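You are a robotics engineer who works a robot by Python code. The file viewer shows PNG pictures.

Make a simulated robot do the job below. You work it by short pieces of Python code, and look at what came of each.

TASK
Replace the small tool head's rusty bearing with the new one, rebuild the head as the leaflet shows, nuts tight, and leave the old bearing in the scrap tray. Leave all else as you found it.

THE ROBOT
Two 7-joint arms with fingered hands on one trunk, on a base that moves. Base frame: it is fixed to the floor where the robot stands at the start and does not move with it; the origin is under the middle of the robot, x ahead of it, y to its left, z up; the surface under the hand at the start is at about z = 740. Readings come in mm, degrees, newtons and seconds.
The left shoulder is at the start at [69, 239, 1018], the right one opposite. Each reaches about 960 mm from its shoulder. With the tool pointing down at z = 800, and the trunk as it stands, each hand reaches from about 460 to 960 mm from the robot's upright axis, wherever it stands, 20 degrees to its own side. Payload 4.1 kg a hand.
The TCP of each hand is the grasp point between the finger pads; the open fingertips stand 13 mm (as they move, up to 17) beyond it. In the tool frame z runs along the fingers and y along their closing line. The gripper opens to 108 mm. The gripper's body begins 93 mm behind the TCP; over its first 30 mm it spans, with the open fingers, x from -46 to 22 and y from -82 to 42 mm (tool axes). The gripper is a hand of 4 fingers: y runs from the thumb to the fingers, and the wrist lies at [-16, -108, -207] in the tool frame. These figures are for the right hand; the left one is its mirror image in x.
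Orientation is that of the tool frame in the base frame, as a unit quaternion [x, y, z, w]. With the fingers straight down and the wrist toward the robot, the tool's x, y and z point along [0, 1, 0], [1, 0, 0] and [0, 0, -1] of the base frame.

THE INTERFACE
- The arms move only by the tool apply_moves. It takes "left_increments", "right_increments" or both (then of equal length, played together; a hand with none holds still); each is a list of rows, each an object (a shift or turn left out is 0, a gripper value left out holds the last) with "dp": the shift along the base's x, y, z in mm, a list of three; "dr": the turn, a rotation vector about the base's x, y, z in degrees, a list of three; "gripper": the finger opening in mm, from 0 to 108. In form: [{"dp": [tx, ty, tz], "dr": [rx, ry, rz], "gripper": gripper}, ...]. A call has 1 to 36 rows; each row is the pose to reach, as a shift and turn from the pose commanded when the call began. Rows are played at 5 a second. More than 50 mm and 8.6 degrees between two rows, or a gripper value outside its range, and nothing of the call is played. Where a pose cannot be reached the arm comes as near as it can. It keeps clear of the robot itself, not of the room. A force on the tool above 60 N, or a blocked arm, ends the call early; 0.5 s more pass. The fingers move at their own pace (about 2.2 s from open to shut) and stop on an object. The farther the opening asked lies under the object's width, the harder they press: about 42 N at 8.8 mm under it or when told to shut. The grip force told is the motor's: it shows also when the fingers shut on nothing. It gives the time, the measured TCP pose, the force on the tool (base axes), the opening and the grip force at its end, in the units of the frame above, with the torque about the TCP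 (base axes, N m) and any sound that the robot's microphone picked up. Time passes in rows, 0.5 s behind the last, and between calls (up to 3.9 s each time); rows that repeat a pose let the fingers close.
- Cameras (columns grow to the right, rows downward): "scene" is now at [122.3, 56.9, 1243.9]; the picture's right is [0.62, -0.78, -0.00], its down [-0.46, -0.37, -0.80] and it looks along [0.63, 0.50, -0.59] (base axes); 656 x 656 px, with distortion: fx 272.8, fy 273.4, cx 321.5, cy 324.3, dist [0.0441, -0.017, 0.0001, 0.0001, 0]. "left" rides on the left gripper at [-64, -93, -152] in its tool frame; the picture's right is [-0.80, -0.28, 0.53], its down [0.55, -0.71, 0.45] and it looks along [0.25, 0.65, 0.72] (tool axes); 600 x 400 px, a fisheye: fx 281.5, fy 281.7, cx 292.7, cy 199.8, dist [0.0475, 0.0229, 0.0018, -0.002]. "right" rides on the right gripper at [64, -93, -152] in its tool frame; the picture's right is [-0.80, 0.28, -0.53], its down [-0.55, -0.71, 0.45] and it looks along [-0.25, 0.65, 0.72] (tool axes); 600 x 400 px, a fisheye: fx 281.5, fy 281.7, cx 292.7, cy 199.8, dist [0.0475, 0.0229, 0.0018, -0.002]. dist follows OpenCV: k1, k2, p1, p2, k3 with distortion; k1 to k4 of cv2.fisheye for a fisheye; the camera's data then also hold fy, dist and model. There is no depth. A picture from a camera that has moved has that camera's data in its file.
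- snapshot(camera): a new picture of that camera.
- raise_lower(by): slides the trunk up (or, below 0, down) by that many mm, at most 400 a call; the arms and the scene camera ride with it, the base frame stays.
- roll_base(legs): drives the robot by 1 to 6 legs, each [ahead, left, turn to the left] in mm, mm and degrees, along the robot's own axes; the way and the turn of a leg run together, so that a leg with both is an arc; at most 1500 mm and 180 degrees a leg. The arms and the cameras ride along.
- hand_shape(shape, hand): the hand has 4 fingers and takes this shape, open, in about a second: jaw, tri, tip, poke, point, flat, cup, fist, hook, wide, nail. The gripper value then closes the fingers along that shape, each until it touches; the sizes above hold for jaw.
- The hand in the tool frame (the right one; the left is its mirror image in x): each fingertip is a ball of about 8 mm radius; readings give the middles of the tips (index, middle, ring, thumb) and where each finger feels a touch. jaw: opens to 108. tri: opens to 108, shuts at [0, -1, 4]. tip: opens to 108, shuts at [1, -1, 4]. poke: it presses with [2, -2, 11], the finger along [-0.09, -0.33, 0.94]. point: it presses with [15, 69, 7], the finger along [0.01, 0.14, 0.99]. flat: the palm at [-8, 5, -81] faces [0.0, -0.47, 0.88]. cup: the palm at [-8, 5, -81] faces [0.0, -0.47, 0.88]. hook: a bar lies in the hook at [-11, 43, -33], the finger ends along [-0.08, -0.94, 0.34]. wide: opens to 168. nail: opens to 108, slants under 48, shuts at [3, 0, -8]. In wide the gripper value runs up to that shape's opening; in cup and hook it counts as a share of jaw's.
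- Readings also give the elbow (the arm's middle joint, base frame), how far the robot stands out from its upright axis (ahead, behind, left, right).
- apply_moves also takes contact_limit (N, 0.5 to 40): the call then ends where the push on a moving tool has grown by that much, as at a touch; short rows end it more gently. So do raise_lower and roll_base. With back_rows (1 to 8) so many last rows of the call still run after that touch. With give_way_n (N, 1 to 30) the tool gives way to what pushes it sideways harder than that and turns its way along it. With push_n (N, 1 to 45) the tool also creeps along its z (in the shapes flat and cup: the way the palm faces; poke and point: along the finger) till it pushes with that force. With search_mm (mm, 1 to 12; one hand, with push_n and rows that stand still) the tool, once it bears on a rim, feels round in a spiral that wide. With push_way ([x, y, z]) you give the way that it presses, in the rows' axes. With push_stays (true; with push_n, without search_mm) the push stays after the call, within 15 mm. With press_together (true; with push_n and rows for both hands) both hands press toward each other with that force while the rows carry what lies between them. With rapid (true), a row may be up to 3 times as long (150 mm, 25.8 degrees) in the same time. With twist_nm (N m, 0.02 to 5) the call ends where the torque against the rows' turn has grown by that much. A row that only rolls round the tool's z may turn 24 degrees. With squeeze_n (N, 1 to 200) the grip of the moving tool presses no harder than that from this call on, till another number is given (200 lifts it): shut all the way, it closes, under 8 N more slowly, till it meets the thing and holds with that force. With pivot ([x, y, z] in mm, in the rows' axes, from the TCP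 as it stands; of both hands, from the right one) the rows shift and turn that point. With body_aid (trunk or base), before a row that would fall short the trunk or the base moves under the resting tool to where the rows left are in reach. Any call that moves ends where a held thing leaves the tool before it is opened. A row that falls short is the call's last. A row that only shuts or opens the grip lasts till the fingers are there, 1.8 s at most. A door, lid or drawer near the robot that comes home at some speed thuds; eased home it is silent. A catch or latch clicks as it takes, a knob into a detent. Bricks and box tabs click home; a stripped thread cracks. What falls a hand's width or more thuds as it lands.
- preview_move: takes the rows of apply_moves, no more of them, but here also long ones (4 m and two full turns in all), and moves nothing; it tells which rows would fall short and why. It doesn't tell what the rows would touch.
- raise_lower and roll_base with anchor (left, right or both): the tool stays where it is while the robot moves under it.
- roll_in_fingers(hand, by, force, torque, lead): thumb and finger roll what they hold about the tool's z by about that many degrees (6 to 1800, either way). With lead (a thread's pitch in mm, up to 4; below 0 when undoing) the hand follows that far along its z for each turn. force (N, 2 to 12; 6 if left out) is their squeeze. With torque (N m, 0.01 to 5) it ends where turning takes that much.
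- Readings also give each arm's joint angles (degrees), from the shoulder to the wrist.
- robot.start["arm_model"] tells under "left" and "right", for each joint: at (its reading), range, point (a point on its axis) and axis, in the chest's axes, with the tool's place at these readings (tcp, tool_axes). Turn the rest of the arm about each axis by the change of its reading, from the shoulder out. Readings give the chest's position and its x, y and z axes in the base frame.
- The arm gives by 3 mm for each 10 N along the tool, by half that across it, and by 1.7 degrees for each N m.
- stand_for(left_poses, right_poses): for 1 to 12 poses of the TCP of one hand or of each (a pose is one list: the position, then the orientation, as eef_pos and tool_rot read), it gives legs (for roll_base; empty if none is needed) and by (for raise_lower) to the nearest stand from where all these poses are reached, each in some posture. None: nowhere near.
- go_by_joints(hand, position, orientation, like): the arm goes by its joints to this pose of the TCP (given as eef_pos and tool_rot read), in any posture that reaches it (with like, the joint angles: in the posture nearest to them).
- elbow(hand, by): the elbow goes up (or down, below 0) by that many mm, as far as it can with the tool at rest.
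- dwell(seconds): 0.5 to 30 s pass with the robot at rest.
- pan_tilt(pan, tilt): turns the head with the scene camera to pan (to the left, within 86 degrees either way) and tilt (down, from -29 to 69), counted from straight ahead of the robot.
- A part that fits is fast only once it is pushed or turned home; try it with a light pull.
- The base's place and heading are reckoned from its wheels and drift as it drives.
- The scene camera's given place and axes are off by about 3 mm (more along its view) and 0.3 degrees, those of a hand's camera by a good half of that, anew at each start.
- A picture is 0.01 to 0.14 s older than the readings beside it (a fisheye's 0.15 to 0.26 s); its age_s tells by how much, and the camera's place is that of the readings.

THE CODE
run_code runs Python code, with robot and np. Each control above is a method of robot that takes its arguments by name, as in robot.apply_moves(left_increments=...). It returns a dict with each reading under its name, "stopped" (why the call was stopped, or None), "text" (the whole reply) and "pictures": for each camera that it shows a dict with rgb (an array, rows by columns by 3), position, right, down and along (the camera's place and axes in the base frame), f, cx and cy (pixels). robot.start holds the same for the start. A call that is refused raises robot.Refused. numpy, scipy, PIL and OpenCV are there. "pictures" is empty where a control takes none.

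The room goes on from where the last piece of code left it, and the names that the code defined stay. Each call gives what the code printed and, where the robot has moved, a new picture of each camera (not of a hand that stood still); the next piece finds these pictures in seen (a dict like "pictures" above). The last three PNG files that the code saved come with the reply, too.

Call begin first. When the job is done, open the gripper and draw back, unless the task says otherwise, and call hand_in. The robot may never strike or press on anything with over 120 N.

Request:
begin()

```text
The code runs in /workdir/runs/start0.
time_s: 0.0
left_eef_pos: [410.9, 514.4, 1099.0]
left_tool_rot: [0.707, 0.708, -0.001, 0.0]
left_ft_force: [0.2, -0.1, 0.1]
left_wrist_torque: [0.01, -0.01, 0.01]
left_gripper_width: 107.4
left_gripper_force: 0.0
left_shape: jaw
left_fingertips: [[-9.9, 60.6, 3.9], [9.2, 62.1, 3.4], [28.5, 62.6, -0.4], [6.8, -60.9, 1.4]]
left_joint angles: [-2.9, 92.3, 54.4, 120.7, 99.5, -101.3, 32.7]
left_elbow: [81.7, 622.2, 1060.4]
right_eef_pos: [567.1, 39.1, 1082.9]
right_tool_rot: [0.707, 0.707, -0.001, 0.0]
right_ft_force: [-0.2, 1.4, -0.4]
right_wrist_torque: [0.01, 0.0, 0.02]
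right_gripper_width: 107.9
right_gripper_force: 0.1
right_shape: jaw
right_fingertips: [[9.1, 61.2, 3.5], [-9.9, 61.7, 3.6], [-28.7, 61.6, -0.1], [-6.5, -61.1, 2.2]]
right_joint angles: [112.0, 40.1, -64.2, 89.3, -99.4, 96.4, -107.5]
right_elbow: [421.4, -302.4, 1227.8]
trunk travel left (down, up): [-525.0, 415.0]
robot x, y, heading: [-1.1, -0.4, -0.0]
stands out: [650.0, 289.0, 694.0, 370.0]
chest position: [4.6, 2.7, 1017.5]
chest axes: [[1.0, 0.0, -0.0031], [0.0, 1.0, -0.002], [0.0031, 0.002, 1.0]]
head pan, tilt: [38.5, 36.2]
at 0 s; pictures: scene, right, left
```

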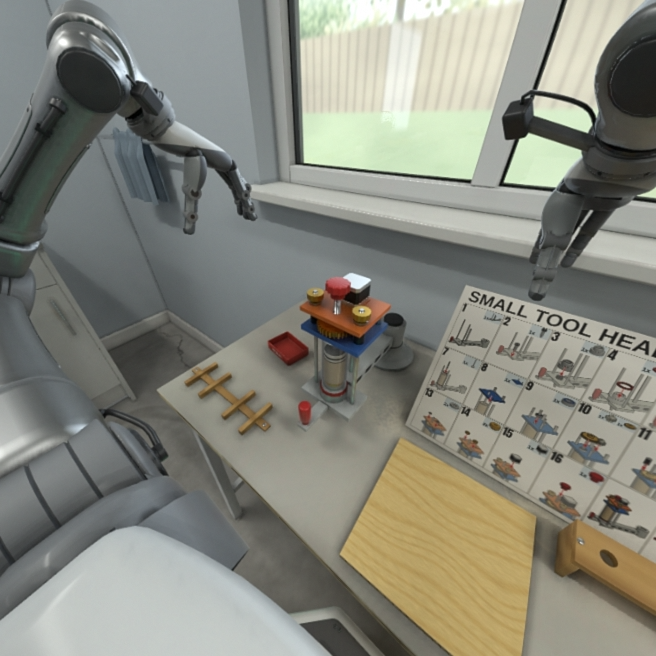

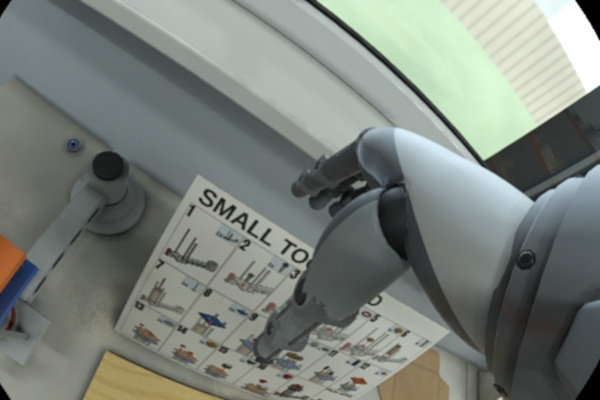

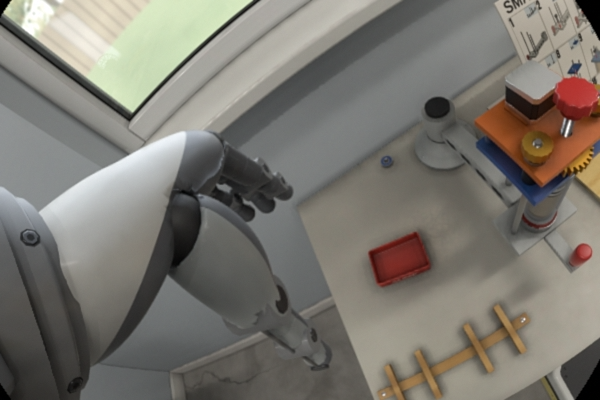

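```python
import numpy as np, cv2, json
from PIL import Image
from scipy.spatial.transform import Rotation as R
print(robot.start.keys())
for k,v in robot.start['pictures'].items():
    print(k,{a:(b if a!='rgb' else b.shape) for a,b in v.items()})
print(robot.start['arm_model'])
def crop(p,box,s=4,name='c.png'):
    im=Image.fromarray(p['rgb']).crop(box)
    im=im.resize((im.width*s,im.height*s),Image.LANCZOS); im.save(name)
crop(robot.start['pictures']['scene'],(400,270,656,560),4,'a.png')
crop(robot.start['pictures']['scene'],(240,250,440,450),5,'b.png')
```

```text
dict_keys(['stopped', 'text', 'time_s', 'left_eef_pos', 'left_tool_rot', 'left_ft_force', 'left_wrist_torque', 'left_gripper_width', 'left_gripper_force', 'left_shape', 'left_fingertips', 'left_joint angles', 'left_elbow', 'right_eef_pos', 'right_tool_rot', 'right_ft_force', 'right_wrist_torque', 'right_gripper_width', 'right_gripper_force', 'right_shape', 'right_fingertips', 'right_joint angles', 'right_elbow', 'trunk travel left (down, up)', 'robot x, y, heading', 'stands out', 'chest position', 'chest axes', 'head pan, tilt', 'pictures', 'arm_model'])
scene {'position': array([ 122.3,   56.9, 1243.9]), 'right': array([ 6.225e-01, -7.827e-01, -3.000e-04]), 'down': array([-0.4647, -0.3692, -0.8048]), 'along': array([ 0.6298,  0.5011, -0.5935]), 'f': 272.8, 'cx': 321.5, 'cy': 324.3, 'fy': 273.4, 'dist': array([ 0.0441, -0.017 ,  0.0001,  0.0001,  0.    ]), 'model': 'radial', 'age_s': 0.049, 'rgb': (656, 656, 3)}
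right {'position': array([ 475.2,  104.3, 1234.6]), 'right': array([ 0.2848, -0.7967,  0.5331]), 'down': array([-0.7061, -0.5504, -0.4454]), 'along': array([ 0.6482, -0.2495, -0.7194]), 'f': 281.5, 'cx': 292.7, 'cy': 199.8, 'fy': 281.7, 'dist': array([ 0.0475,  0.0229,  0.0018, -0.002 ]), 'model': 'fisheye', 'age_s': 0.181, 'rgb': (400, 600, 3)}
left {'position': array([ 318.9,  448.7, 1251.7]), 'right': array([-0.283, -0.798, -0.532]), 'down': array([-0.7056,  0.5489, -0.4481]), 'along': array([ 0.6497,  0.2485, -0.7185]), 'f': 281.5, 'cx': 292.7, 'cy': 199.8, 'fy': 281.7, 'dist': array([ 0.0475,  0.0229,  0.0018, -0.002 ]), 'model': 'fisheye', 'age_s': 0.183, 'rgb': (400, 600, 3)}
{'left': {'at': [-2.86, 92.28, 54.4, 120.72, 99.46, -101.27, 32.7], 'range': [[-66.0, 170.0], [-23.0, 147.0], [-147.0, 147.0], [2.0, 144.0], [-164.0, 164.0], [-115.0, 115.0], [-172.0, 172.0]], 'point': [[66.8, 163.6, 0.8], [65.8, 237.2, 1.0], [64.3, 351.9, 5.8], [80.3, 618.9, 41.9], [146.7, 589.4, 124.8], [295.5, 524.8, 293.1], [328.9, 524.9, 249.3]], 'axis': [[0.0009, -0.9547, -0.2975], [0.9989, 0.0149, -0.0446], [0.013, -0.999, -0.0421], [0.7859, 0.0362, -0.6173], [-0.5381, 0.5318, -0.6539], [-0.4297, -0.8405, -0.33], [-0.606, -0.0025, 0.7955]], 'slides': [False, False, False, False, False, False, False], 'tcp': [404.9, 509.3, 86.6], 'tool_axes': [[-0.0001, 1.0, 0.0031], [1.0, 0.0001, 0.0052], [0.0052, 0.0031, -1.0]]}, 'right': {'at': [112.05, 40.05, -64.22, 89.32, -99.35, 96.41, -107.54], 'range': [[-66.0, 170.0], [-23.0, 147.0], [-147.0, 147.0], [2.0, 144.0], [-164.0, 164.0], [-115.0, 115.0], [-172.0, 172.0]], 'point': [[66.8, -167.7, 0.2], [86.9, -232.5, 28.7], [184.8, -263.5, 80.1], [418.4, -305.9, 208.4], [463.3, -214.8, 251.3], [452.0, 17.5, 275.0], [485.4, 17.7, 231.2]], 'axis': [[-0.0009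, -0.9559, 0.2936], [0.3781, -0.2721, -0.8849], [0.8527, -0.2699, 0.4473], [-0.4973, -0.1567, 0.8533], [0.1703, 0.9468, 0.2731], [-0.7586, 0.3028, -0.5769], [0.6059, 0.0025, -0.7955]], 'slides': [False, False, False, False, False, False, False], 'tcp': [561.3, 34.4, 68.6], 'tool_axes': [[-0.0003, 1.0, 0.0029], [1.0, 0.0003, 0.0052], [0.0052, 0.0029, -1.0]]}}
at 0 s; pictures: a.png, b.png
```

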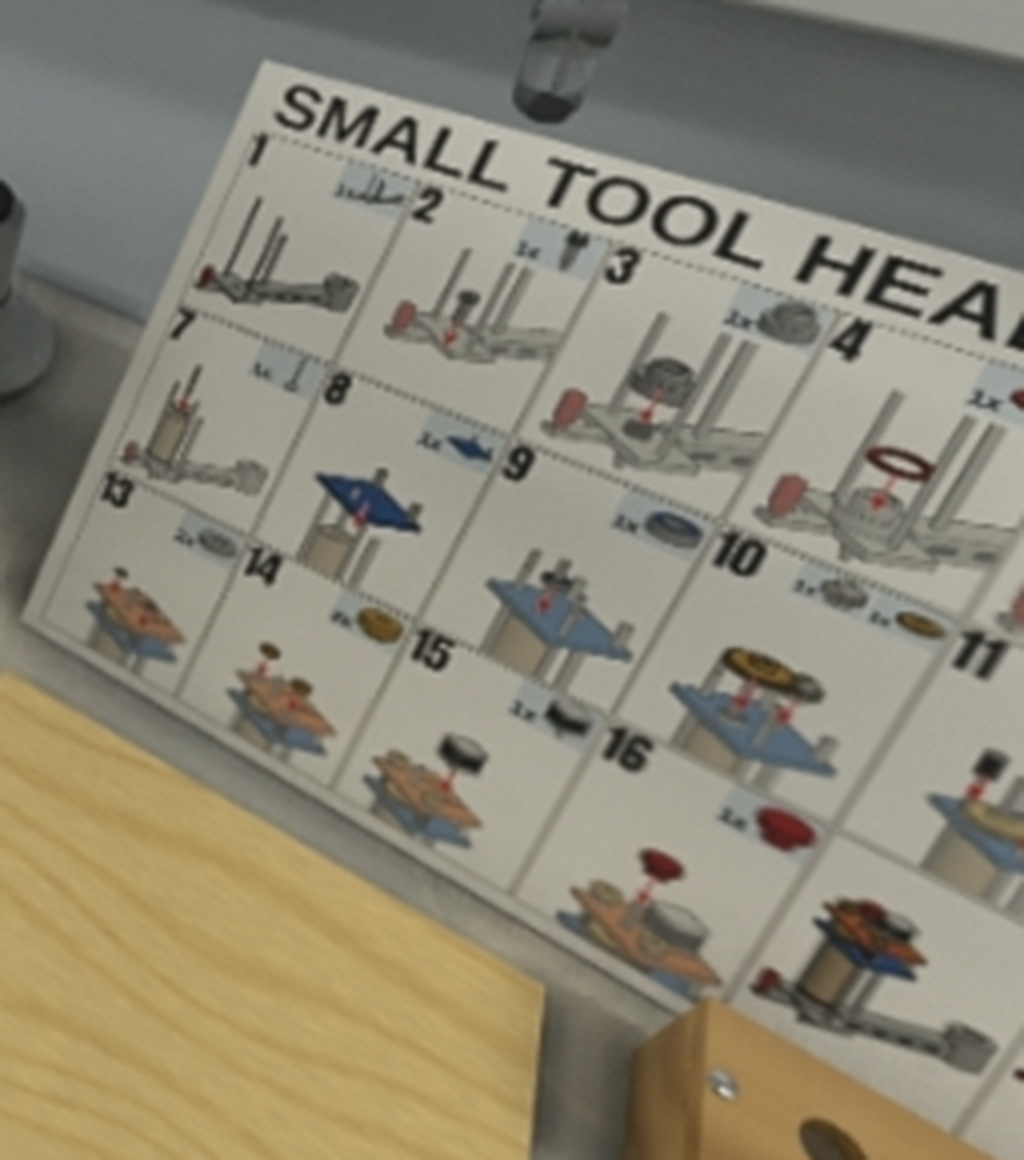

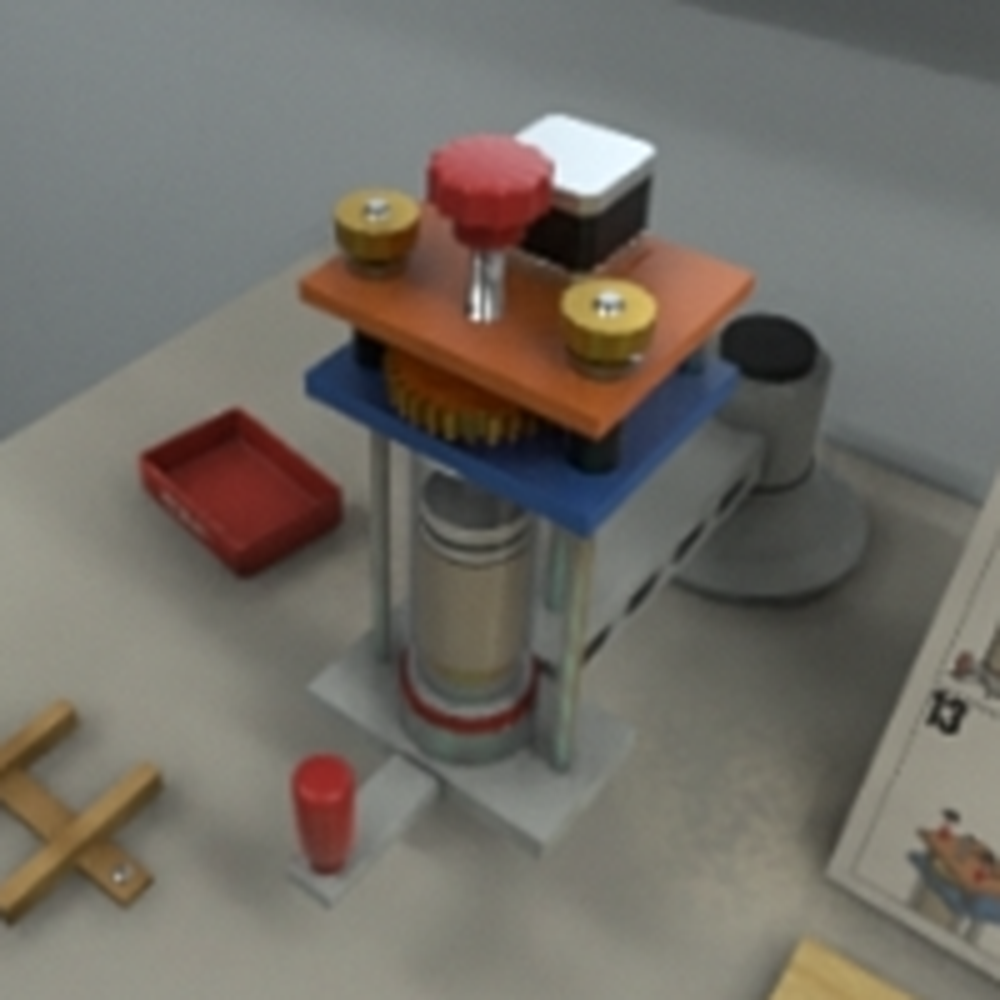

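```python
r=robot.pan_tilt(pan=-5,tilt=40)
print(r['text'])
p=robot.snapshot(camera='scene')
print(type(p), p.keys())
```

```text
time_s: 1.5
left_eef_pos: [410.6, 514.3, 1098.8]
left_tool_rot: [0.707, 0.708, -0.001, 0.0]
left_ft_force: [-0.1, 0.2, 0.2]
left_wrist_torque: [-0.03, -0.02, 0.0]
left_gripper_width: 107.4
left_gripper_force: 0.0
left_shape: jaw
left_fingertips: [[-9.9, 60.6, 3.9], [9.2, 62.1, 3.4], [28.5, 62.6, -0.4], [6.8, -60.9, 1.4]]
left_joint angles: [-2.9, 92.2, 54.4, 120.7, 99.5, -101.3, 32.7]
left_elbow: [81.7, 622.2, 1060.4]
right_eef_pos: [566.7, 39.1, 1083.1]
right_tool_rot: [0.707, 0.707, -0.001, 0.0]
right_ft_force: [-0.6, 0.1, 0.2]
right_wrist_torque: [0.0, 0.02, 0.0]
right_gripper_width: 107.9
right_gripper_force: 0.1
right_shape: jaw
right_fingertips: [[9.1, 61.2, 3.5], [-9.9, 61.7, 3.6], [-28.7, 61.6, -0.1], [-6.5, -61.1, 2.2]]
right_joint angles: [112.1, 40.0, -64.2, 89.3, -99.3, 96.5, -107.6]
right_elbow: [421.4, -302.4, 1227.8]
trunk travel left (down, up): [-525.0, 415.0]
robot x, y, heading: [-1.1, -0.4, -0.0]
stands out: [650.0, 289.0, 694.0, 370.0]
chest position: [4.6, 2.6, 1017.5]
chest axes: [[1.0, 0.0, -0.0031], [0.0, 1.0, -0.002], [0.0031, 0.002, 1.0]]
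head pan, tilt: [-4.9, 40.1]
<class 'dict'> dict_keys(['stopped', 'text', 'taken', 'pictures'])
at 2 s; pictures: scene
```

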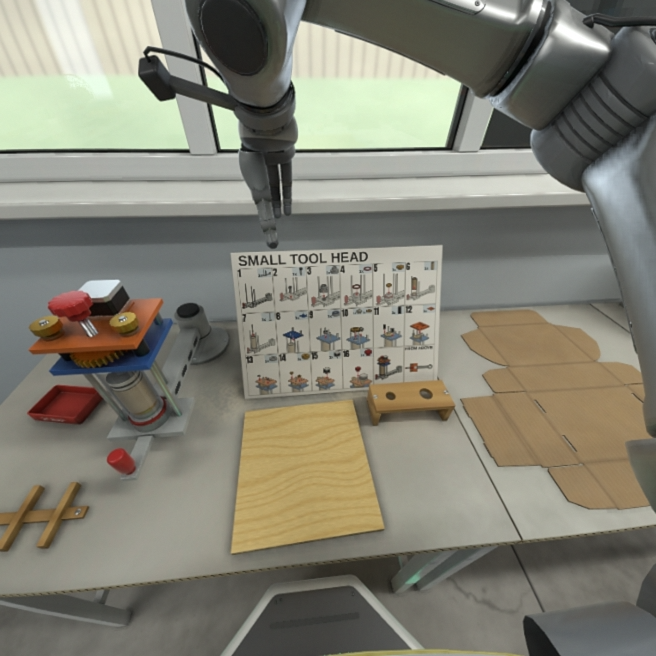

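```python
lib = r'''
import numpy as np, cv2, pickle
from PIL import Image, ImageDraw
from scipy.spatial.transform import Rotation as R
def Kmat(p): return np.array([[p['f'],0,p['cx']],[0,p.get('fy',p['f']),p['cy']],[0,0,1.]])
def Rcam(p):
    M=np.array([p['right'],p['down'],p['along']],float).T
    u,s,vt=np.linalg.svd(M); return u@vt
def ray(p,uv):
    uv=np.array(uv,float).reshape(-1,1,2)
    if p['model']=='fisheye': n=cv2.fisheye.undistortPoints(uv,Kmat(p),np.array(p['dist'],float).reshape(4,1))
    else: n=cv2.undistortPointsIter(uv,Kmat(p),np.array(p['dist'],float),None,None,(3,50,1e-9))
    n=n.reshape(-1,2); d=np.c_[n,np.ones(len(n))]@Rcam(p).T
    d/=np.linalg.norm(d,axis=1)[:,None]
    return d[0] if len(d)==1 else d
def proj(p,X):
    X=np.array(X,float).reshape(-1,3); c=(X-np.array(p['position']))@Rcam(p)
    if p['model']=='fisheye':
        r=np.hypot(c[:,0],c[:,1]); th=np.arctan2(r,c[:,2]); k=p['dist']
        td=th*(1+k[0]*th**2+k[1]*th**4+k[2]*th**6+k[3]*th**8); s=td/np.maximum(r,1e-9)
        uv=np.c_[p['f']*c[:,0]*s+p['cx'],p['fy']*c[:,1]*s+p['cy']]
    else:
        uv=cv2.projectPoints(c.reshape(-1,1,3),np.zeros(3),np.zeros(3),Kmat(p),np.array(p['dist'],float))[0].reshape(-1,2)
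    return uv[0] if len(uv)==1 else uv
def onz(p,uv,z):
    d=ray(p,uv); o=np.array(p['position'])
    if d.ndim==1: return o+d*(z-o[2])/d[2]
    return o+d*((z-o[2])/d[:,2])[:,None]
def tri(obs):
    A=np.zeros((3,3));b=np.zeros(3)
    for p,uv in obs:
        d=ray(p,uv);M=np.eye(3)-np.outer(d,d);A+=M;b+=M@np.array(p['position'])
    X=np.linalg.solve(A,b)
    return X,[np.round(proj(p,X)-np.array(uv),1) for p,uv in obs]
def crop(p,box,s=4,name='c.png',grid=0,marks=None):
    box=tuple(int(b) for b in box)
    im=Image.fromarray(p['rgb']).crop(box)
    im=im.resize((int(im.width*s),int(im.height*s)),Image.BICUBIC)
    d=ImageDraw.Draw(im)
    if grid:
        for u in range((box[0]//grid+1)*grid,box[2],grid):
            x=(u-box[0]+.5)*s; d.line([(x,0),(x,8)],fill=(255,255,0)); d.text((x+2,8),str(u),fill=(255,255,0))
            for v in range((box[1]//grid+1)*grid,box[3],grid):
                y=(v-box[1]+.5)*s; d.ellipse([x-1,y-1,x+1,y+1],fill=(0,255,255))
        for v in range((box[1]//grid+1)*grid,box[3],grid):
            y=(v-box[1]+.5)*s; d.line([(0,y),(8,y)],fill=(255,255,0)); d.text((10,y-5),str(v),fill=(255,255,0))
    if marks is not None:
        for m in np.array(marks).reshape(-1,2):
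            x=(m[0]-box[0]+.5)*s;y=(m[1]-box[1]+.5)*s
            d.ellipse([x-1.5,y-1.5,x+1.5,y+1.5],fill=(0,255,0))
    if name: im.save(name)
    return im
def view(p,X,half=40,n=800,up=(0,0,1),name=None,marks=None):
    """virtual pinhole picture centred on point X, spanning +-half mm"""
    o=np.array(p['position']);a=np.array(X,float)-o;D=np.linalg.norm(a);a/=D
    r=np.cross(a,up);r/=np.linalg.norm(r);d=np.cross(a,r)
    t=(np.arange(n)-(n-1)/2)/(n/2)*half
    P=np.array(X)+t[None,:,None]*r+t[:,None,None]*d
    uv=proj(p,P.reshape(-1,3)).reshape(n,n,2).astype(np.float32)
    im=Image.fromarray(cv2.remap(p['rgb'],uv[...,0],uv[...,1],cv2.INTER_CUBIC))
    if marks is not None:
        dr=ImageDraw.Draw(im)
        for m in np.array(marks,float).reshape(-1,3):
            v=m-o; v=v*D/(v@a); x=(v@r)/half*n/2+(n-1)/2; y=(v@d)/half*n/2+(n-1)/2
            dr.ellipse([x-1.2,y-1.2,x+1.2,y+1.2],fill=(0,255,0))
    if name: im.save(name)
    return im
def snap(c): return robot.snapshot(camera=c)['pictures'][c]
'''
open('lib.py','w').write(lib); exec(lib)
np.set_printoptions(precision=1,suppress=True,linewidth=160)
s0=robot.start['pictures']['scene']; l0=robot.start['pictures']['left']; r0=robot.start['pictures']['right']
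s1=snap('scene')
for n,uv in dict(leafBL=(245,398),board1=(244,412),board2=(352,400),board3=(384,529),board4=(231,553),edge=(300,570),edge2=(500,544)).items():
    print(n,onz(s1,uv,740))
print('knob',tri([(s0,(338,283)),(s1,(68,301)),(l0,(577,93))]))
print('nutL',tri([(s0,(315,292)),(s1,(43,322)),(l0,(537,143))]))
print('nutR',tri([(s0,(361.5,310.5)),(s1,(122,318))]))
print('new bearing',tri([(r0,(73,145)),(l0,(387,161))]))
print('tray',tri([(s0,(288,349)),(l0,(400,261))]))
print('leaf TL',tri([(s0,(466,285)),(r0,(198,175))]))
print('leaf BL',tri([(s0,(405,425)),(r0,(115,330))]))
print('pivot',tri([(s0,(394,319)),(r0,(108,165)),(l0,(437,107))]))
print('handle',tri([(s0,(305,405)),(l0,(584,250))]))
crop(s1,(225,240,450,405),5,'a.png')
```

```text
leafBL [496.5 126.9 740. ]
board1 [462.9 124.5 740. ]
board2 [471.8 -99.7 740. ]
board3 [ 249.4 -108.6  740. ]
board4 [241.3 112.7 740. ]
edge [214.9  16.7 740. ]
edge2 [ 219.6 -269.3  740. ]
knob (array([ 415.7,  256.8, 1056.3]), [array([1.6, 0.4]), array([-2.8,  0.2]), array([-0.3,  0.3])])
nutL (array([ 417. ,  301.4, 1026.1]), [array([ 1.6, -0.2]), array([-2.7,  1.4]), array([-0.4, -0.2])])
nutR (array([ 442.1,  230.6, 1007.9]), [array([ 0.3, -0.7]), array([0.1, 0.9])])
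new bearing (array([713.2, 383.7, 744.4]), [array([-0. ,  0.1]), array([-0.1, -0.1])])
tray (array([499.9, 474. , 751.3]), [array([-0.2,  0.1]), array([-0. , -0.3])])
leaf TL (array([ 640.7,  127.6, 1000.9]), [array([1.3, 0.3]), array([-2., -1.])])
leaf BL (array([488.3, 125.8, 744.2]), [array([1.8, 0.9]), array([-2.2, -0.9])])
pivot (array([666.8, 258.8, 853. ]), [array([0.8, 0. ]), array([-1. ,  0.4]), array([-0.5,  0. ])])
handle (array([331.1, 258.5, 863.4]), [array([-0.1,  0. ]), array([-0. , -0.1])])
at 2 s; pictures: a.png
```

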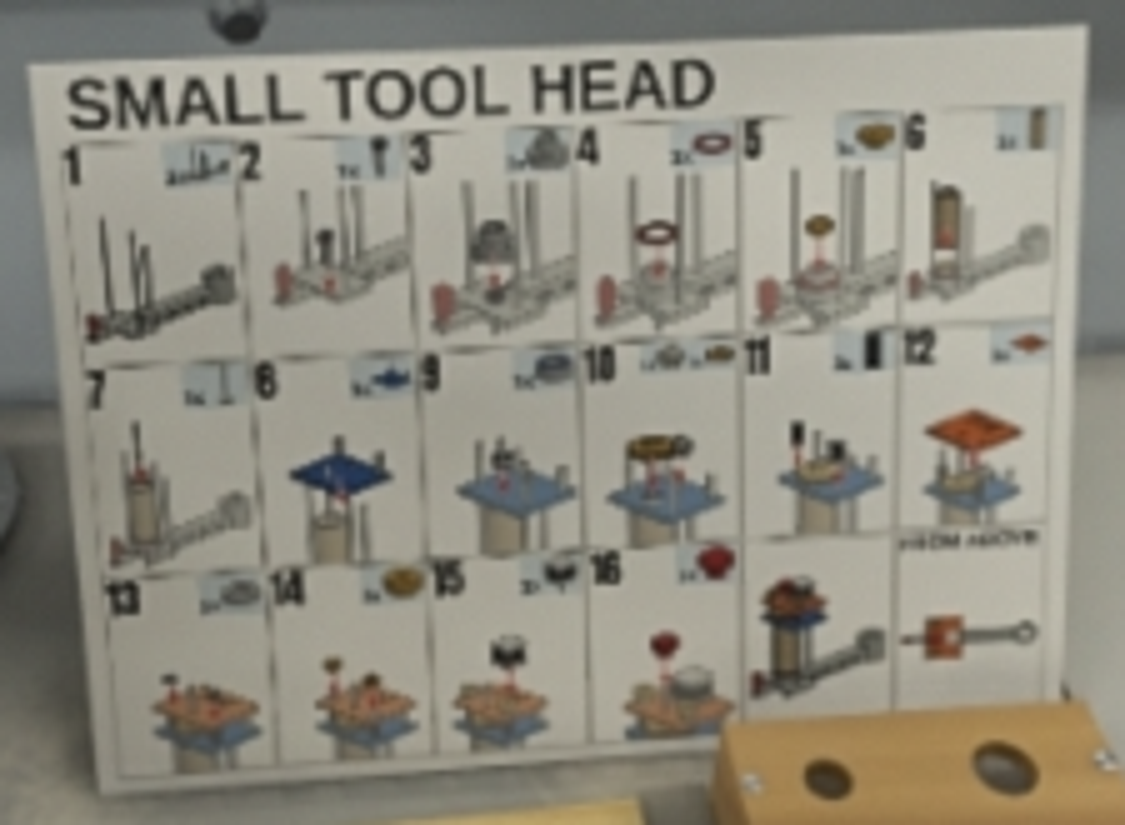

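```python
lib2 = r'''
S={}
def upd(r):
    for k,v in r.items():
        if k not in('pictures','text','arm_model'): S[k]=v
    S['text']=r.get('text'); 
    if r.get('pictures'): S['pics']=r['pictures']
    return r
def pos(h): return np.array(S[h+'_eef_pos'],float)
def rot(h): return R.from_quat(S[h+'_tool_rot'])
RD=R.from_matrix(np.array([[0,1,0],[1,0,0],[0,0,-1.]]).T)
def down(yaw=0): return R.from_euler('z',yaw,degrees=True)*RD
KNOWN=set(k for k in robot.start.keys())
def st(h,tips=False):
    e=(rot(h)*RD.inv()).as_euler('xyz',degrees=True)
    print(h,'t',S['time_s'],'pos',pos(h),'rpy',e,'F',S[h+'_ft_force'],'T',S[h+'_wrist_torque'],'w',S[h+'_gripper_width'],'gf',S[h+'_gripper_force'],'stop:',S['stopped'])
    if tips: print('   tips',S[h+'_fingertips'],'J',S[h+'_joint angles'],'elb',S[h+'_elbow'])
    for l in (S['text'] or '').split('\n'):
        k=l.split(':')[0]
        if k not in KNOWN and l.strip(): print('   >',l)
def mkrows(dp,dr,step=40,astep=7.5,grip=None,nmin=1):
    n=int(max(nmin,np.ceil(np.linalg.norm(dp)/step),np.ceil(np.linalg.norm(dr)/astep)))
    rows=[]
    for i in range(1,n+1):
        row={'dp':(np.array(dp,float)*i/n).tolist(),'dr':(np.array(dr,float)*i/n).tolist()}
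        if grip is not None: row['gripper']=float(grip)
        rows.append(row)
    return rows
def play(h,rows,**kw): return upd(robot.apply_moves(**{h+'_increments':rows},**kw))
def rel(h,dp=(0,0,0),dr=(0,0,0),step=40,astep=7.5,grip=None,hold=0,**kw):
    dp=np.array(dp,float);dr=np.array(dr,float)
    n=int(max(1,np.ceil(np.linalg.norm(dp)/step),np.ceil(np.linalg.norm(dr)/astep)))
    m=int(np.ceil(n/(36-hold)))
    for j in range(m):
        rows=mkrows(dp/m,dr/m,step,astep,grip)
        if j==m-1: rows+= [dict(rows[-1]) for _ in range(hold)]
        r=play(h,rows[:36],**kw)
        if r['stopped']: break
    return r
def delta(h,p=None,q=None):
    dp=np.zeros(3) if p is None else np.array(p,float)-pos(h)
    dr=np.zeros(3) if q is None else (q*rot(h).inv()).as_rotvec(degrees=True)
    return dp,dr
def prev(h,p=None,q=None):
    dp,dr=delta(h,p,q); rows=mkrows(dp,dr,max(40,np.linalg.norm(dp)/30),max(7.5,np.linalg.norm(dr)/30))
    r=robot.preview_move(**{h+'_increments':rows}); return r['text']
def goto(h,p=None,q=None,**kw):
    dp,dr=delta(h,p,q); return rel(h,dp,dr,**kw)
def grip(h,w,n=1,**kw): return play(h,[{'gripper':float(w)}]*n,**kw)
def shape(h,s): return upd(robot.hand_shape(shape=s,hand=h))
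def dwell(t=0.5): return upd(robot.dwell(seconds=t))
'''
open('lib2.py','w').write(lib2); exec(lib2)
dwell()
print(prev('right',(440,-100,880),down(-25)))
r=goto('right',(470,-60,1000),down(-25),grip=10); st('right',1)
r=goto('right',(440,-80,860),down(-25)); st('right',1)
p=snap('right'); pl1=p
crop(p,(0,0,400,400),3,'a.png')
```

```text
every row is in reach
right fingertips at the last pose, as now bent (base frame): [[499.0, -119.0, 877.0], [492.0, -137.0, 877.0], [485.0, -153.0, 881.0], [382.0, -82.0, 878.0]]
right t 3.6 pos [472.1 -59.9 997.2] rpy [  0.3  -0.  -25.2] F [-0.3, 0.4, -0.6] T [0.04, -0.03, 0.01] w 25.8 gf 0.0 stop: None
   tips [[9.3, 19.7, 5.5], [-10.2, 18.9, 3.6], [-26.9, 18.9, 0.0], [-1.1, -23.4, 3.1]] J [117.5, 50.5, -79.0, 116.7, -90.8, 99.3, -66.8] elb [384.4, -357.7, 1258.3]
   > right joints allow a turn about the tool's z of: [280.0, -90.0]
right t 5.6 pos [439.4 -81.5 861.7] rpy [  0.1  -0.3 -25.2] F [-0.1, 0.1, -0.1] T [-0.01, 0.02, -0.01] w 9.1 gf 0.0 stop: None
   tips [[6.9, 13.4, 4.5], [-10.2, 11.6, 4.1], [-27.0, 12.9, 0.0], [0.3, -13.8, 2.5]] J [107.9, 45.3, -86.8, 130.2, -103.0, 96.1, -48.7] elb [425.6, -339.9, 1195.2]
   > right joints allow a turn about the tool's z of: [270.0, -90.0]
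at 6 s; pictures: scene, right, a.png
```

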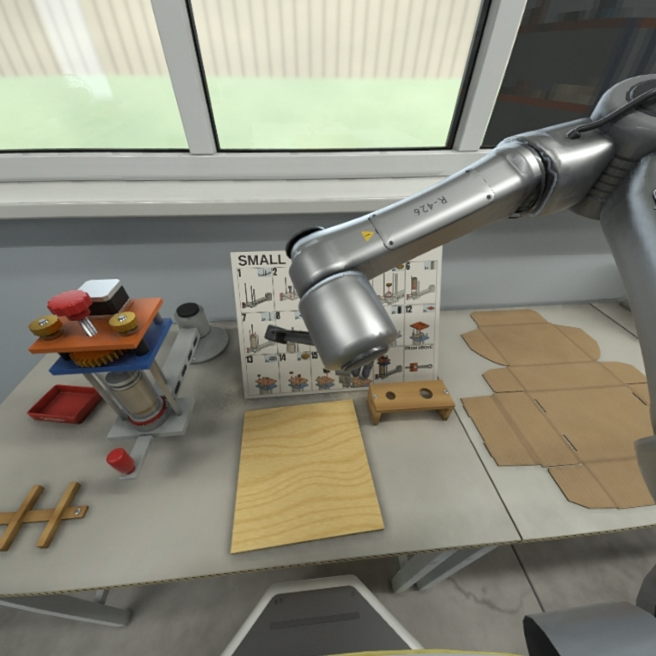

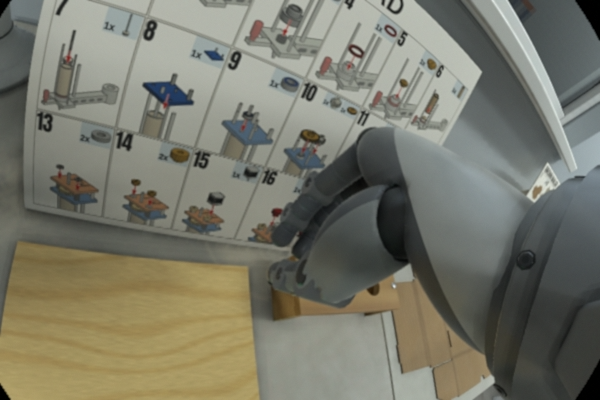

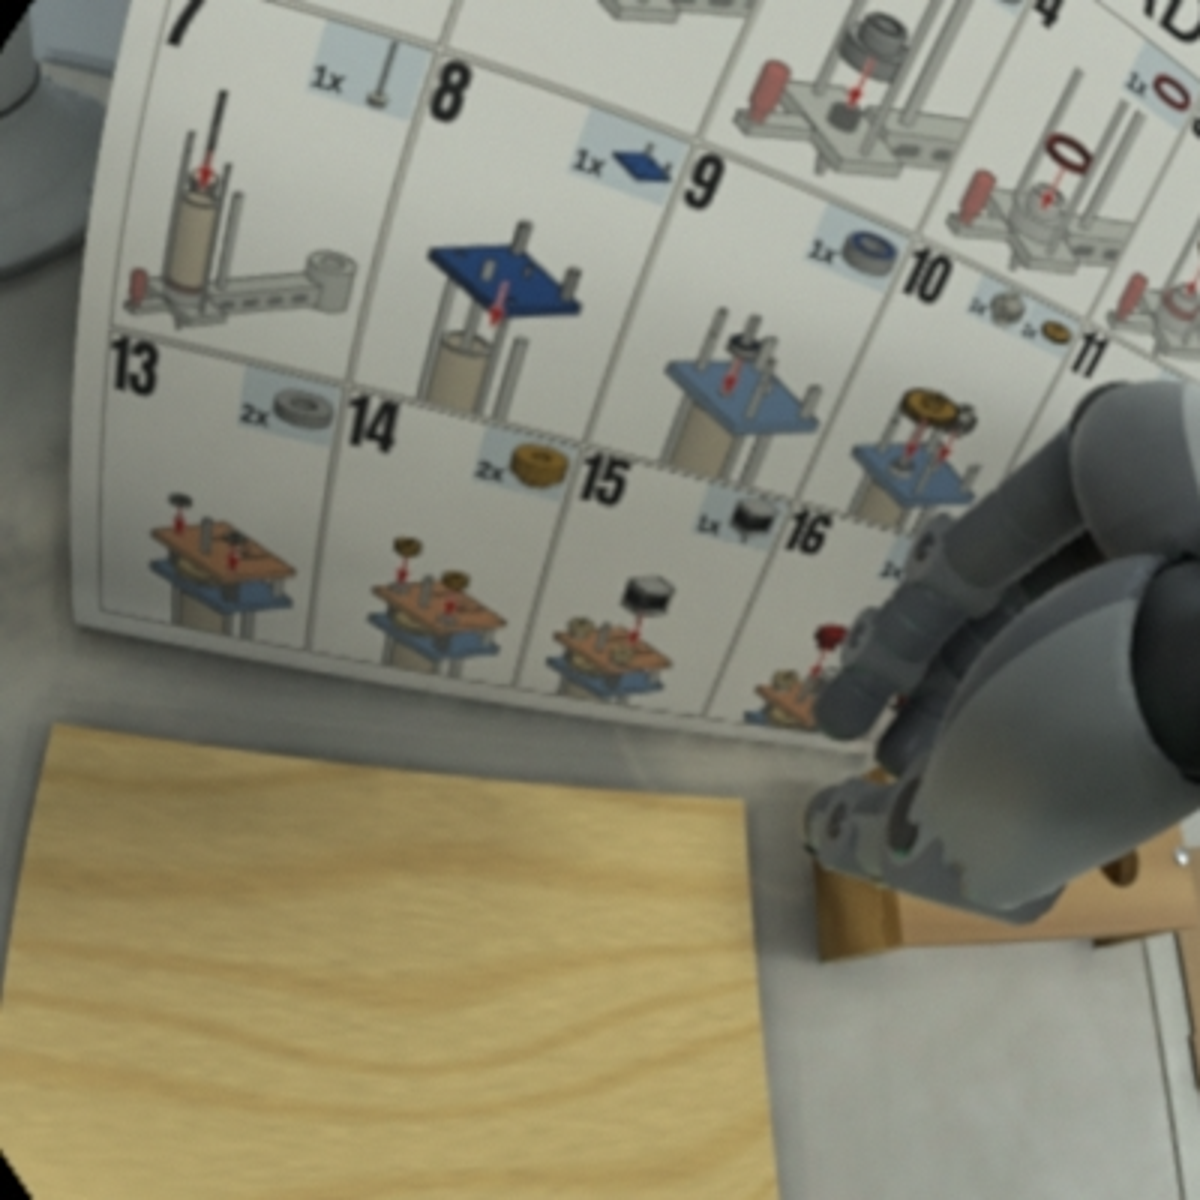

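```python
r=goto('right',(470,-260,880),down(-25)); st('right',1)
pl2=snap('right')
def leafview(p,y0,y1,s0_,s1_,ppm=4,name='a.png'):
    B=np.array([492,126,744.]); ey=np.array([-0.045,-1,0]); ey/=np.linalg.norm(ey); es=np.array([0.507,-0.02,0.862])
    a=np.arange(y0,y1,1/ppm); b=np.arange(s1_,s0_,-1/ppm)
    P=B+a[None,:,None]*ey+b[:,None,None]*es
    uv=proj(p,P.reshape(-1,3)).reshape(len(b),len(a),2).astype(np.float32)
    Image.fromarray(cv2.remap(p['rgb'],uv[...,0],uv[...,1],cv2.INTER_CUBIC)).save(name)
leafview(pl2,170,430,0,200,5,'a.png')
leafview(pl1,60,300,0,200,5,'b.png')
```

```text
right t 7.1 pos [ 470.1 -260.3  881.2] rpy [ -0.4   0.4 -24.7] F [0.2, 0.7, 0.0] T [0.05, 0.01, -0.01] w 9.1 gf 0.0 stop: None
   tips [[6.9, 13.4, 4.5], [-10.2, 11.6, 4.1], [-27.0, 12.9, 0.0], [0.3, -13.8, 2.5]] J [103.3, 82.0, -89.7, 135.1, -108.4, 83.9, -79.2] elb [275.8, -534.2, 1187.9]
   > right joints allow a turn about the tool's z of: [290.0, -60.0]
at 7 s; pictures: scene, right, a.png, b.png
```

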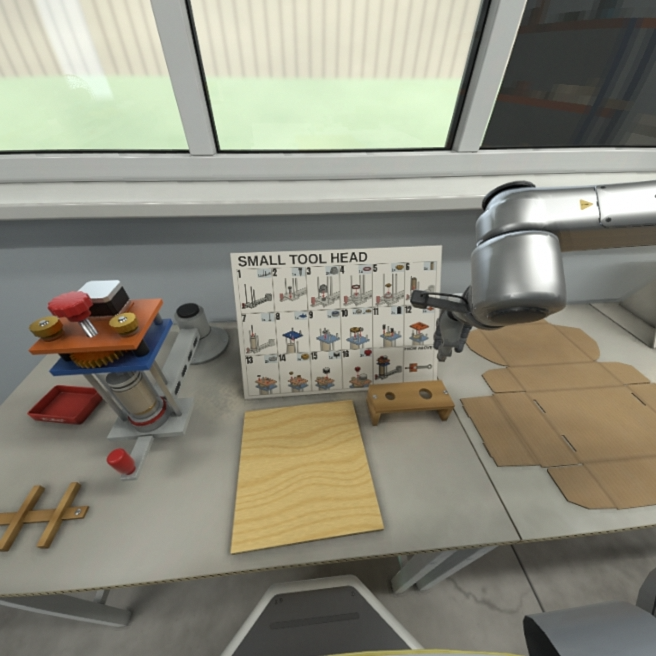

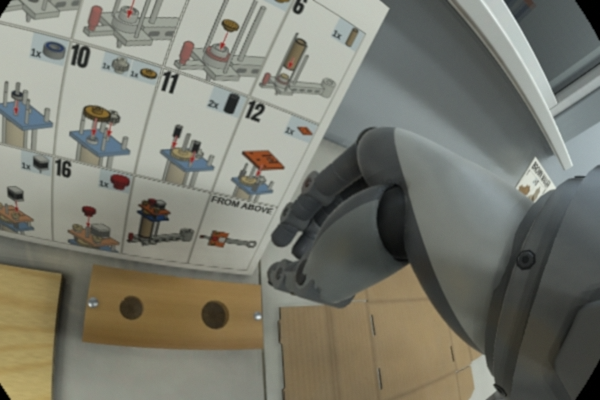

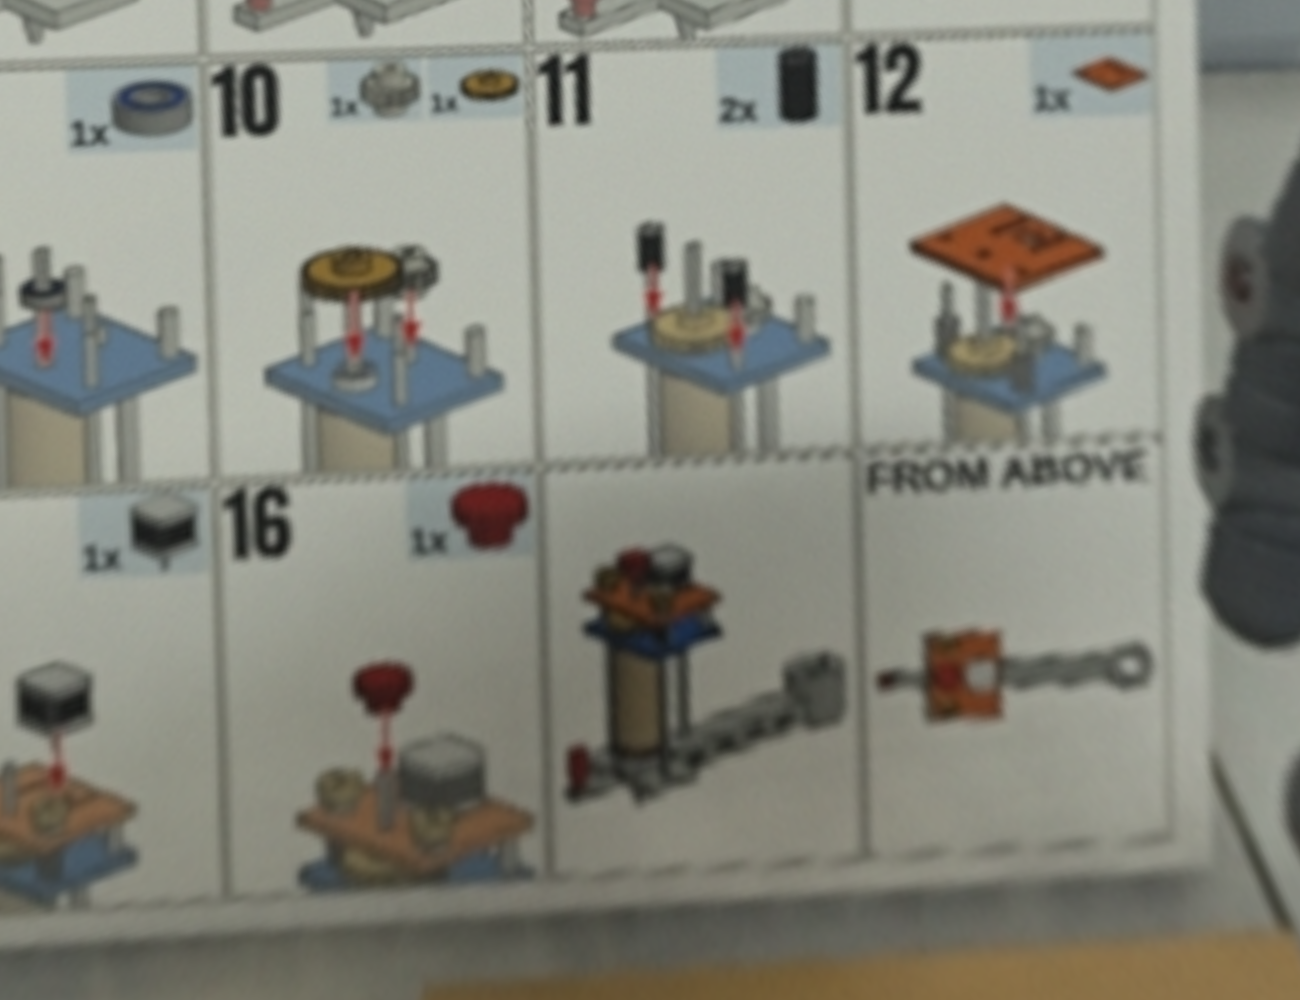

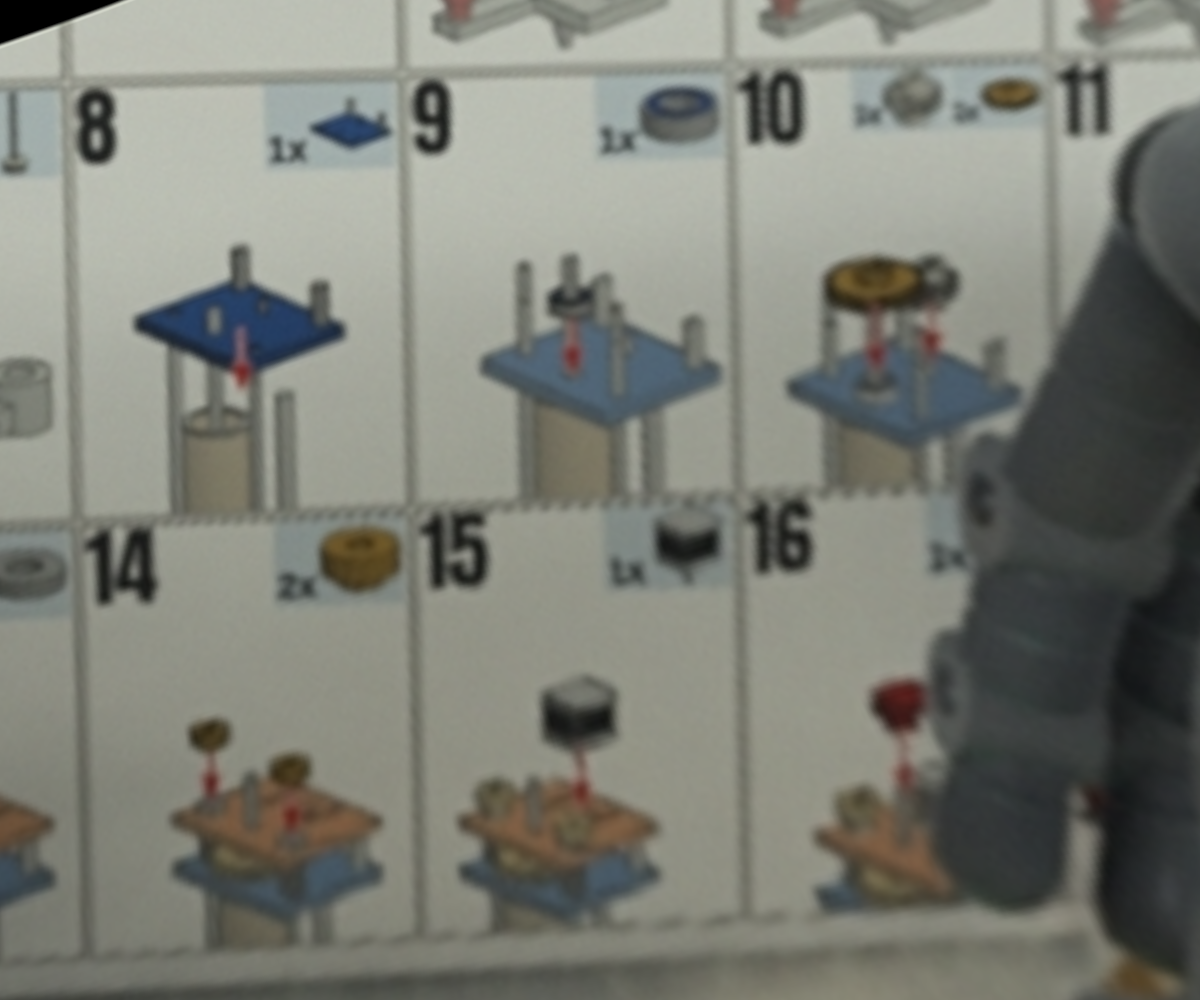

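```python
lib3=r'''
from scipy.optimize import least_squares
AM=robot.start['arm_model']
def fk(h,J):
    m=AM[h]; Rm=np.eye(3); t=np.zeros(3); pts=[]
    for i in range(7):
        a=np.array(m['axis'][i]);a=a/np.linalg.norm(a);p=np.array(m['point'][i])
        pts.append(Rm@p+t)
        Ri=R.from_rotvec(a*np.radians(J[i]-m['at'][i])).as_matrix()
        t=t+Rm@(p-Ri@p); Rm=Rm@Ri
    return Rm@np.array(m['tcp'])+t, R.from_matrix(Rm@np.array(m['tool_axes']).T), np.array(pts)
def ik(h,p,q,chest,J0=None):
    m=AM[h]; rg=np.array(m['range']); mid=rg.mean(1); hw=(rg[:,1]-rg[:,0])/2
    J0=np.array(m['at'] if J0 is None else J0,float)
    def f(J):
        a,b,_=fk(h,J)
        return np.r_[a-(np.array(p)-chest),(b*q.inv()).as_rotvec(degrees=True)*3,3*((J-mid)/hw)**4]
    s=least_squares(f,np.clip(J0,rg[:,0]+1,rg[:,1]-1),bounds=(rg[:,0],rg[:,1]),max_nfev=60)
    return s.x,np.linalg.norm(s.fun[:6]),np.min(np.minimum(s.x-rg[:,0],rg[:,1]-s.x))
'''
open('lib3.py','w').write(lib3); exec(lib3)
T=[((416,257,1130),-90),((416,257,975),-90),((416,257,1100),0),((416,257,975),0),((416,257,975),-45),((350,40,750),-90),((350,40,750),0),((400,-60,750),-45),((450,-190,810),-90),((500,474,770),0),((713,384,745),0),((320,450,770),0)]
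for ch in [(5,0,1018),(5,0,1200),(-80,100,1100),(-80,100,1200),(-130,100,1100),(-130,100,1200),(-130,100,1300),(-80,0,1200)]:
    out=[]
    for p,y in T:
        J,e,mg=ik('left',p,down(y),np.array(ch,float)); out.append('%3.0f/%2.0f'%(e,mg))
    print(ch,' '.join(out))
print(robot.stand_for(left_poses=[list(p)+down(y).as_quat().tolist() for p,y in T]))
```

```text
(5, 0, 1018)   0/20   0/12   0/ 6  30/ 0   0/ 0  24/ 0  64/ 0   1/ 0   0/27   0/14   0/43  35/ 0
(5, 0, 1200)   0/10   0/ 5  44/ 0  27/ 0  32/ 0   0/12   0/18   0/21   0/38   0/28   0/59   0/17
(-80, 100, 1100)   0/27   0/16   0/ 5   0/ 0   0/ 6   0/18   0/13   0/30   0/30   0/22   0/61   0/ 0
(-80, 100, 1200)   0/19   0/15   0/ 2   5/ 0   0/ 2   0/28   0/18   0/38   0/25   0/32   0/60   0/ 9
(-130, 100, 1100)   0/34   0/26   0/ 1   0/ 0   0/ 2   0/26   0/19   0/37   0/27   0/30   0/61   0/ 2
(-130, 100, 1200)   0/29   0/25   0/ 0   0/ 5   0/10   0/35   0/23   0/38   0/22   0/40   0/44   0/14
(-130, 100, 1300)   0/25   0/29  23/ 0   0/12   0/16   0/46   0/32   0/33   0/10   0/55  13/19   0/29
(-80, 0, 1200)   0/24   0/20   0/ 1   5/ 0   0/ 5   0/21   0/18   0/30   0/39   0/40   0/59   0/18
{'stopped': None, 'text': 'legs: []\nby: 0.0', 'legs': [], 'by': 0.0, 'pictures': {}}
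at 7 s; pictures: scene
```

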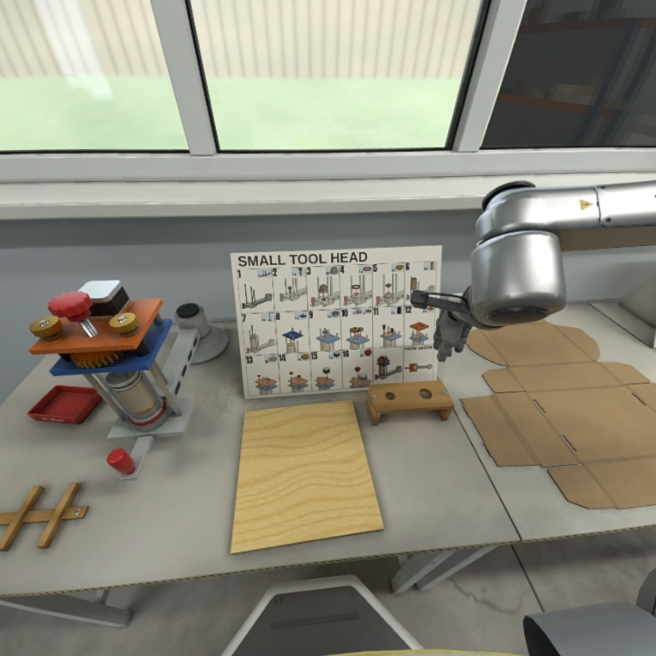

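```python
upd(robot.pan_tilt(pan=85,tilt=40)); a=snap('scene'); Image.fromarray(a['rgb']).save('a.png')
upd(robot.pan_tilt(pan=-85,tilt=40)); a=snap('scene'); Image.fromarray(a['rgb']).save('b.png')
upd(robot.pan_tilt(pan=30,tilt=40))
for ch in [(5,0,1018),(5,0,1200),(-80,100,1100),(-80,100,1200),(-80,0,1200),(-80,50,1150)]:
    out=[]
    for p,y in [((416,257,1130),90),((416,257,975),90),((416,257,1100),0),((416,257,975),0),((416,257,975),45),((350,40,750),90),((350,40,750),0),((400,-60,750),45),((450,-190,810),90),((500,474,770),90),((713,384,745),45),((320,450,770),90)]:
        J,e,mg=ik('right',p,down(y),np.array(ch,float)); out.append('%3.0f/%2.0f'%(e,mg))
    print(ch,' '.join(out))
```

```text
(5, 0, 1018)  26/ 0  15/ 0   0/28   0/32   0/42   0/18   0/15   0/ 6  14/ 0  63/ 0  43/ 0   6/ 0
(5, 0, 1200)  13/ 0   8/ 0   0/29   0/21   0/32   0/26   0/23   0/12   0/ 5  74/ 0  78/ 0  19/ 0
(-80, 100, 1100)  48/ 0  39/ 0   0/37   0/42   0/45   0/15   0/15   0/23  19/ 0  70/ 0  62/ 0  12/ 0
(-80, 100, 1200)  42/ 0  33/ 0   0/41   0/37   0/44   0/19   0/15   0/25   0/ 0  75/ 0  84/ 0  16/ 0
(-80, 0, 1200)  42/ 0  34/ 0   0/30   0/23   0/35   0/23   0/26   0/21   0/ 3 104/ 0 128/ 0  37/ 0
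(-80, 50, 1150)  44/ 0  35/ 0   0/39   0/33   0/44   0/20   0/25   0/27   0/ 0  82/ 0  91/ 0  22/ 0
at 14 s; pictures: scene, a.png, b.png
```

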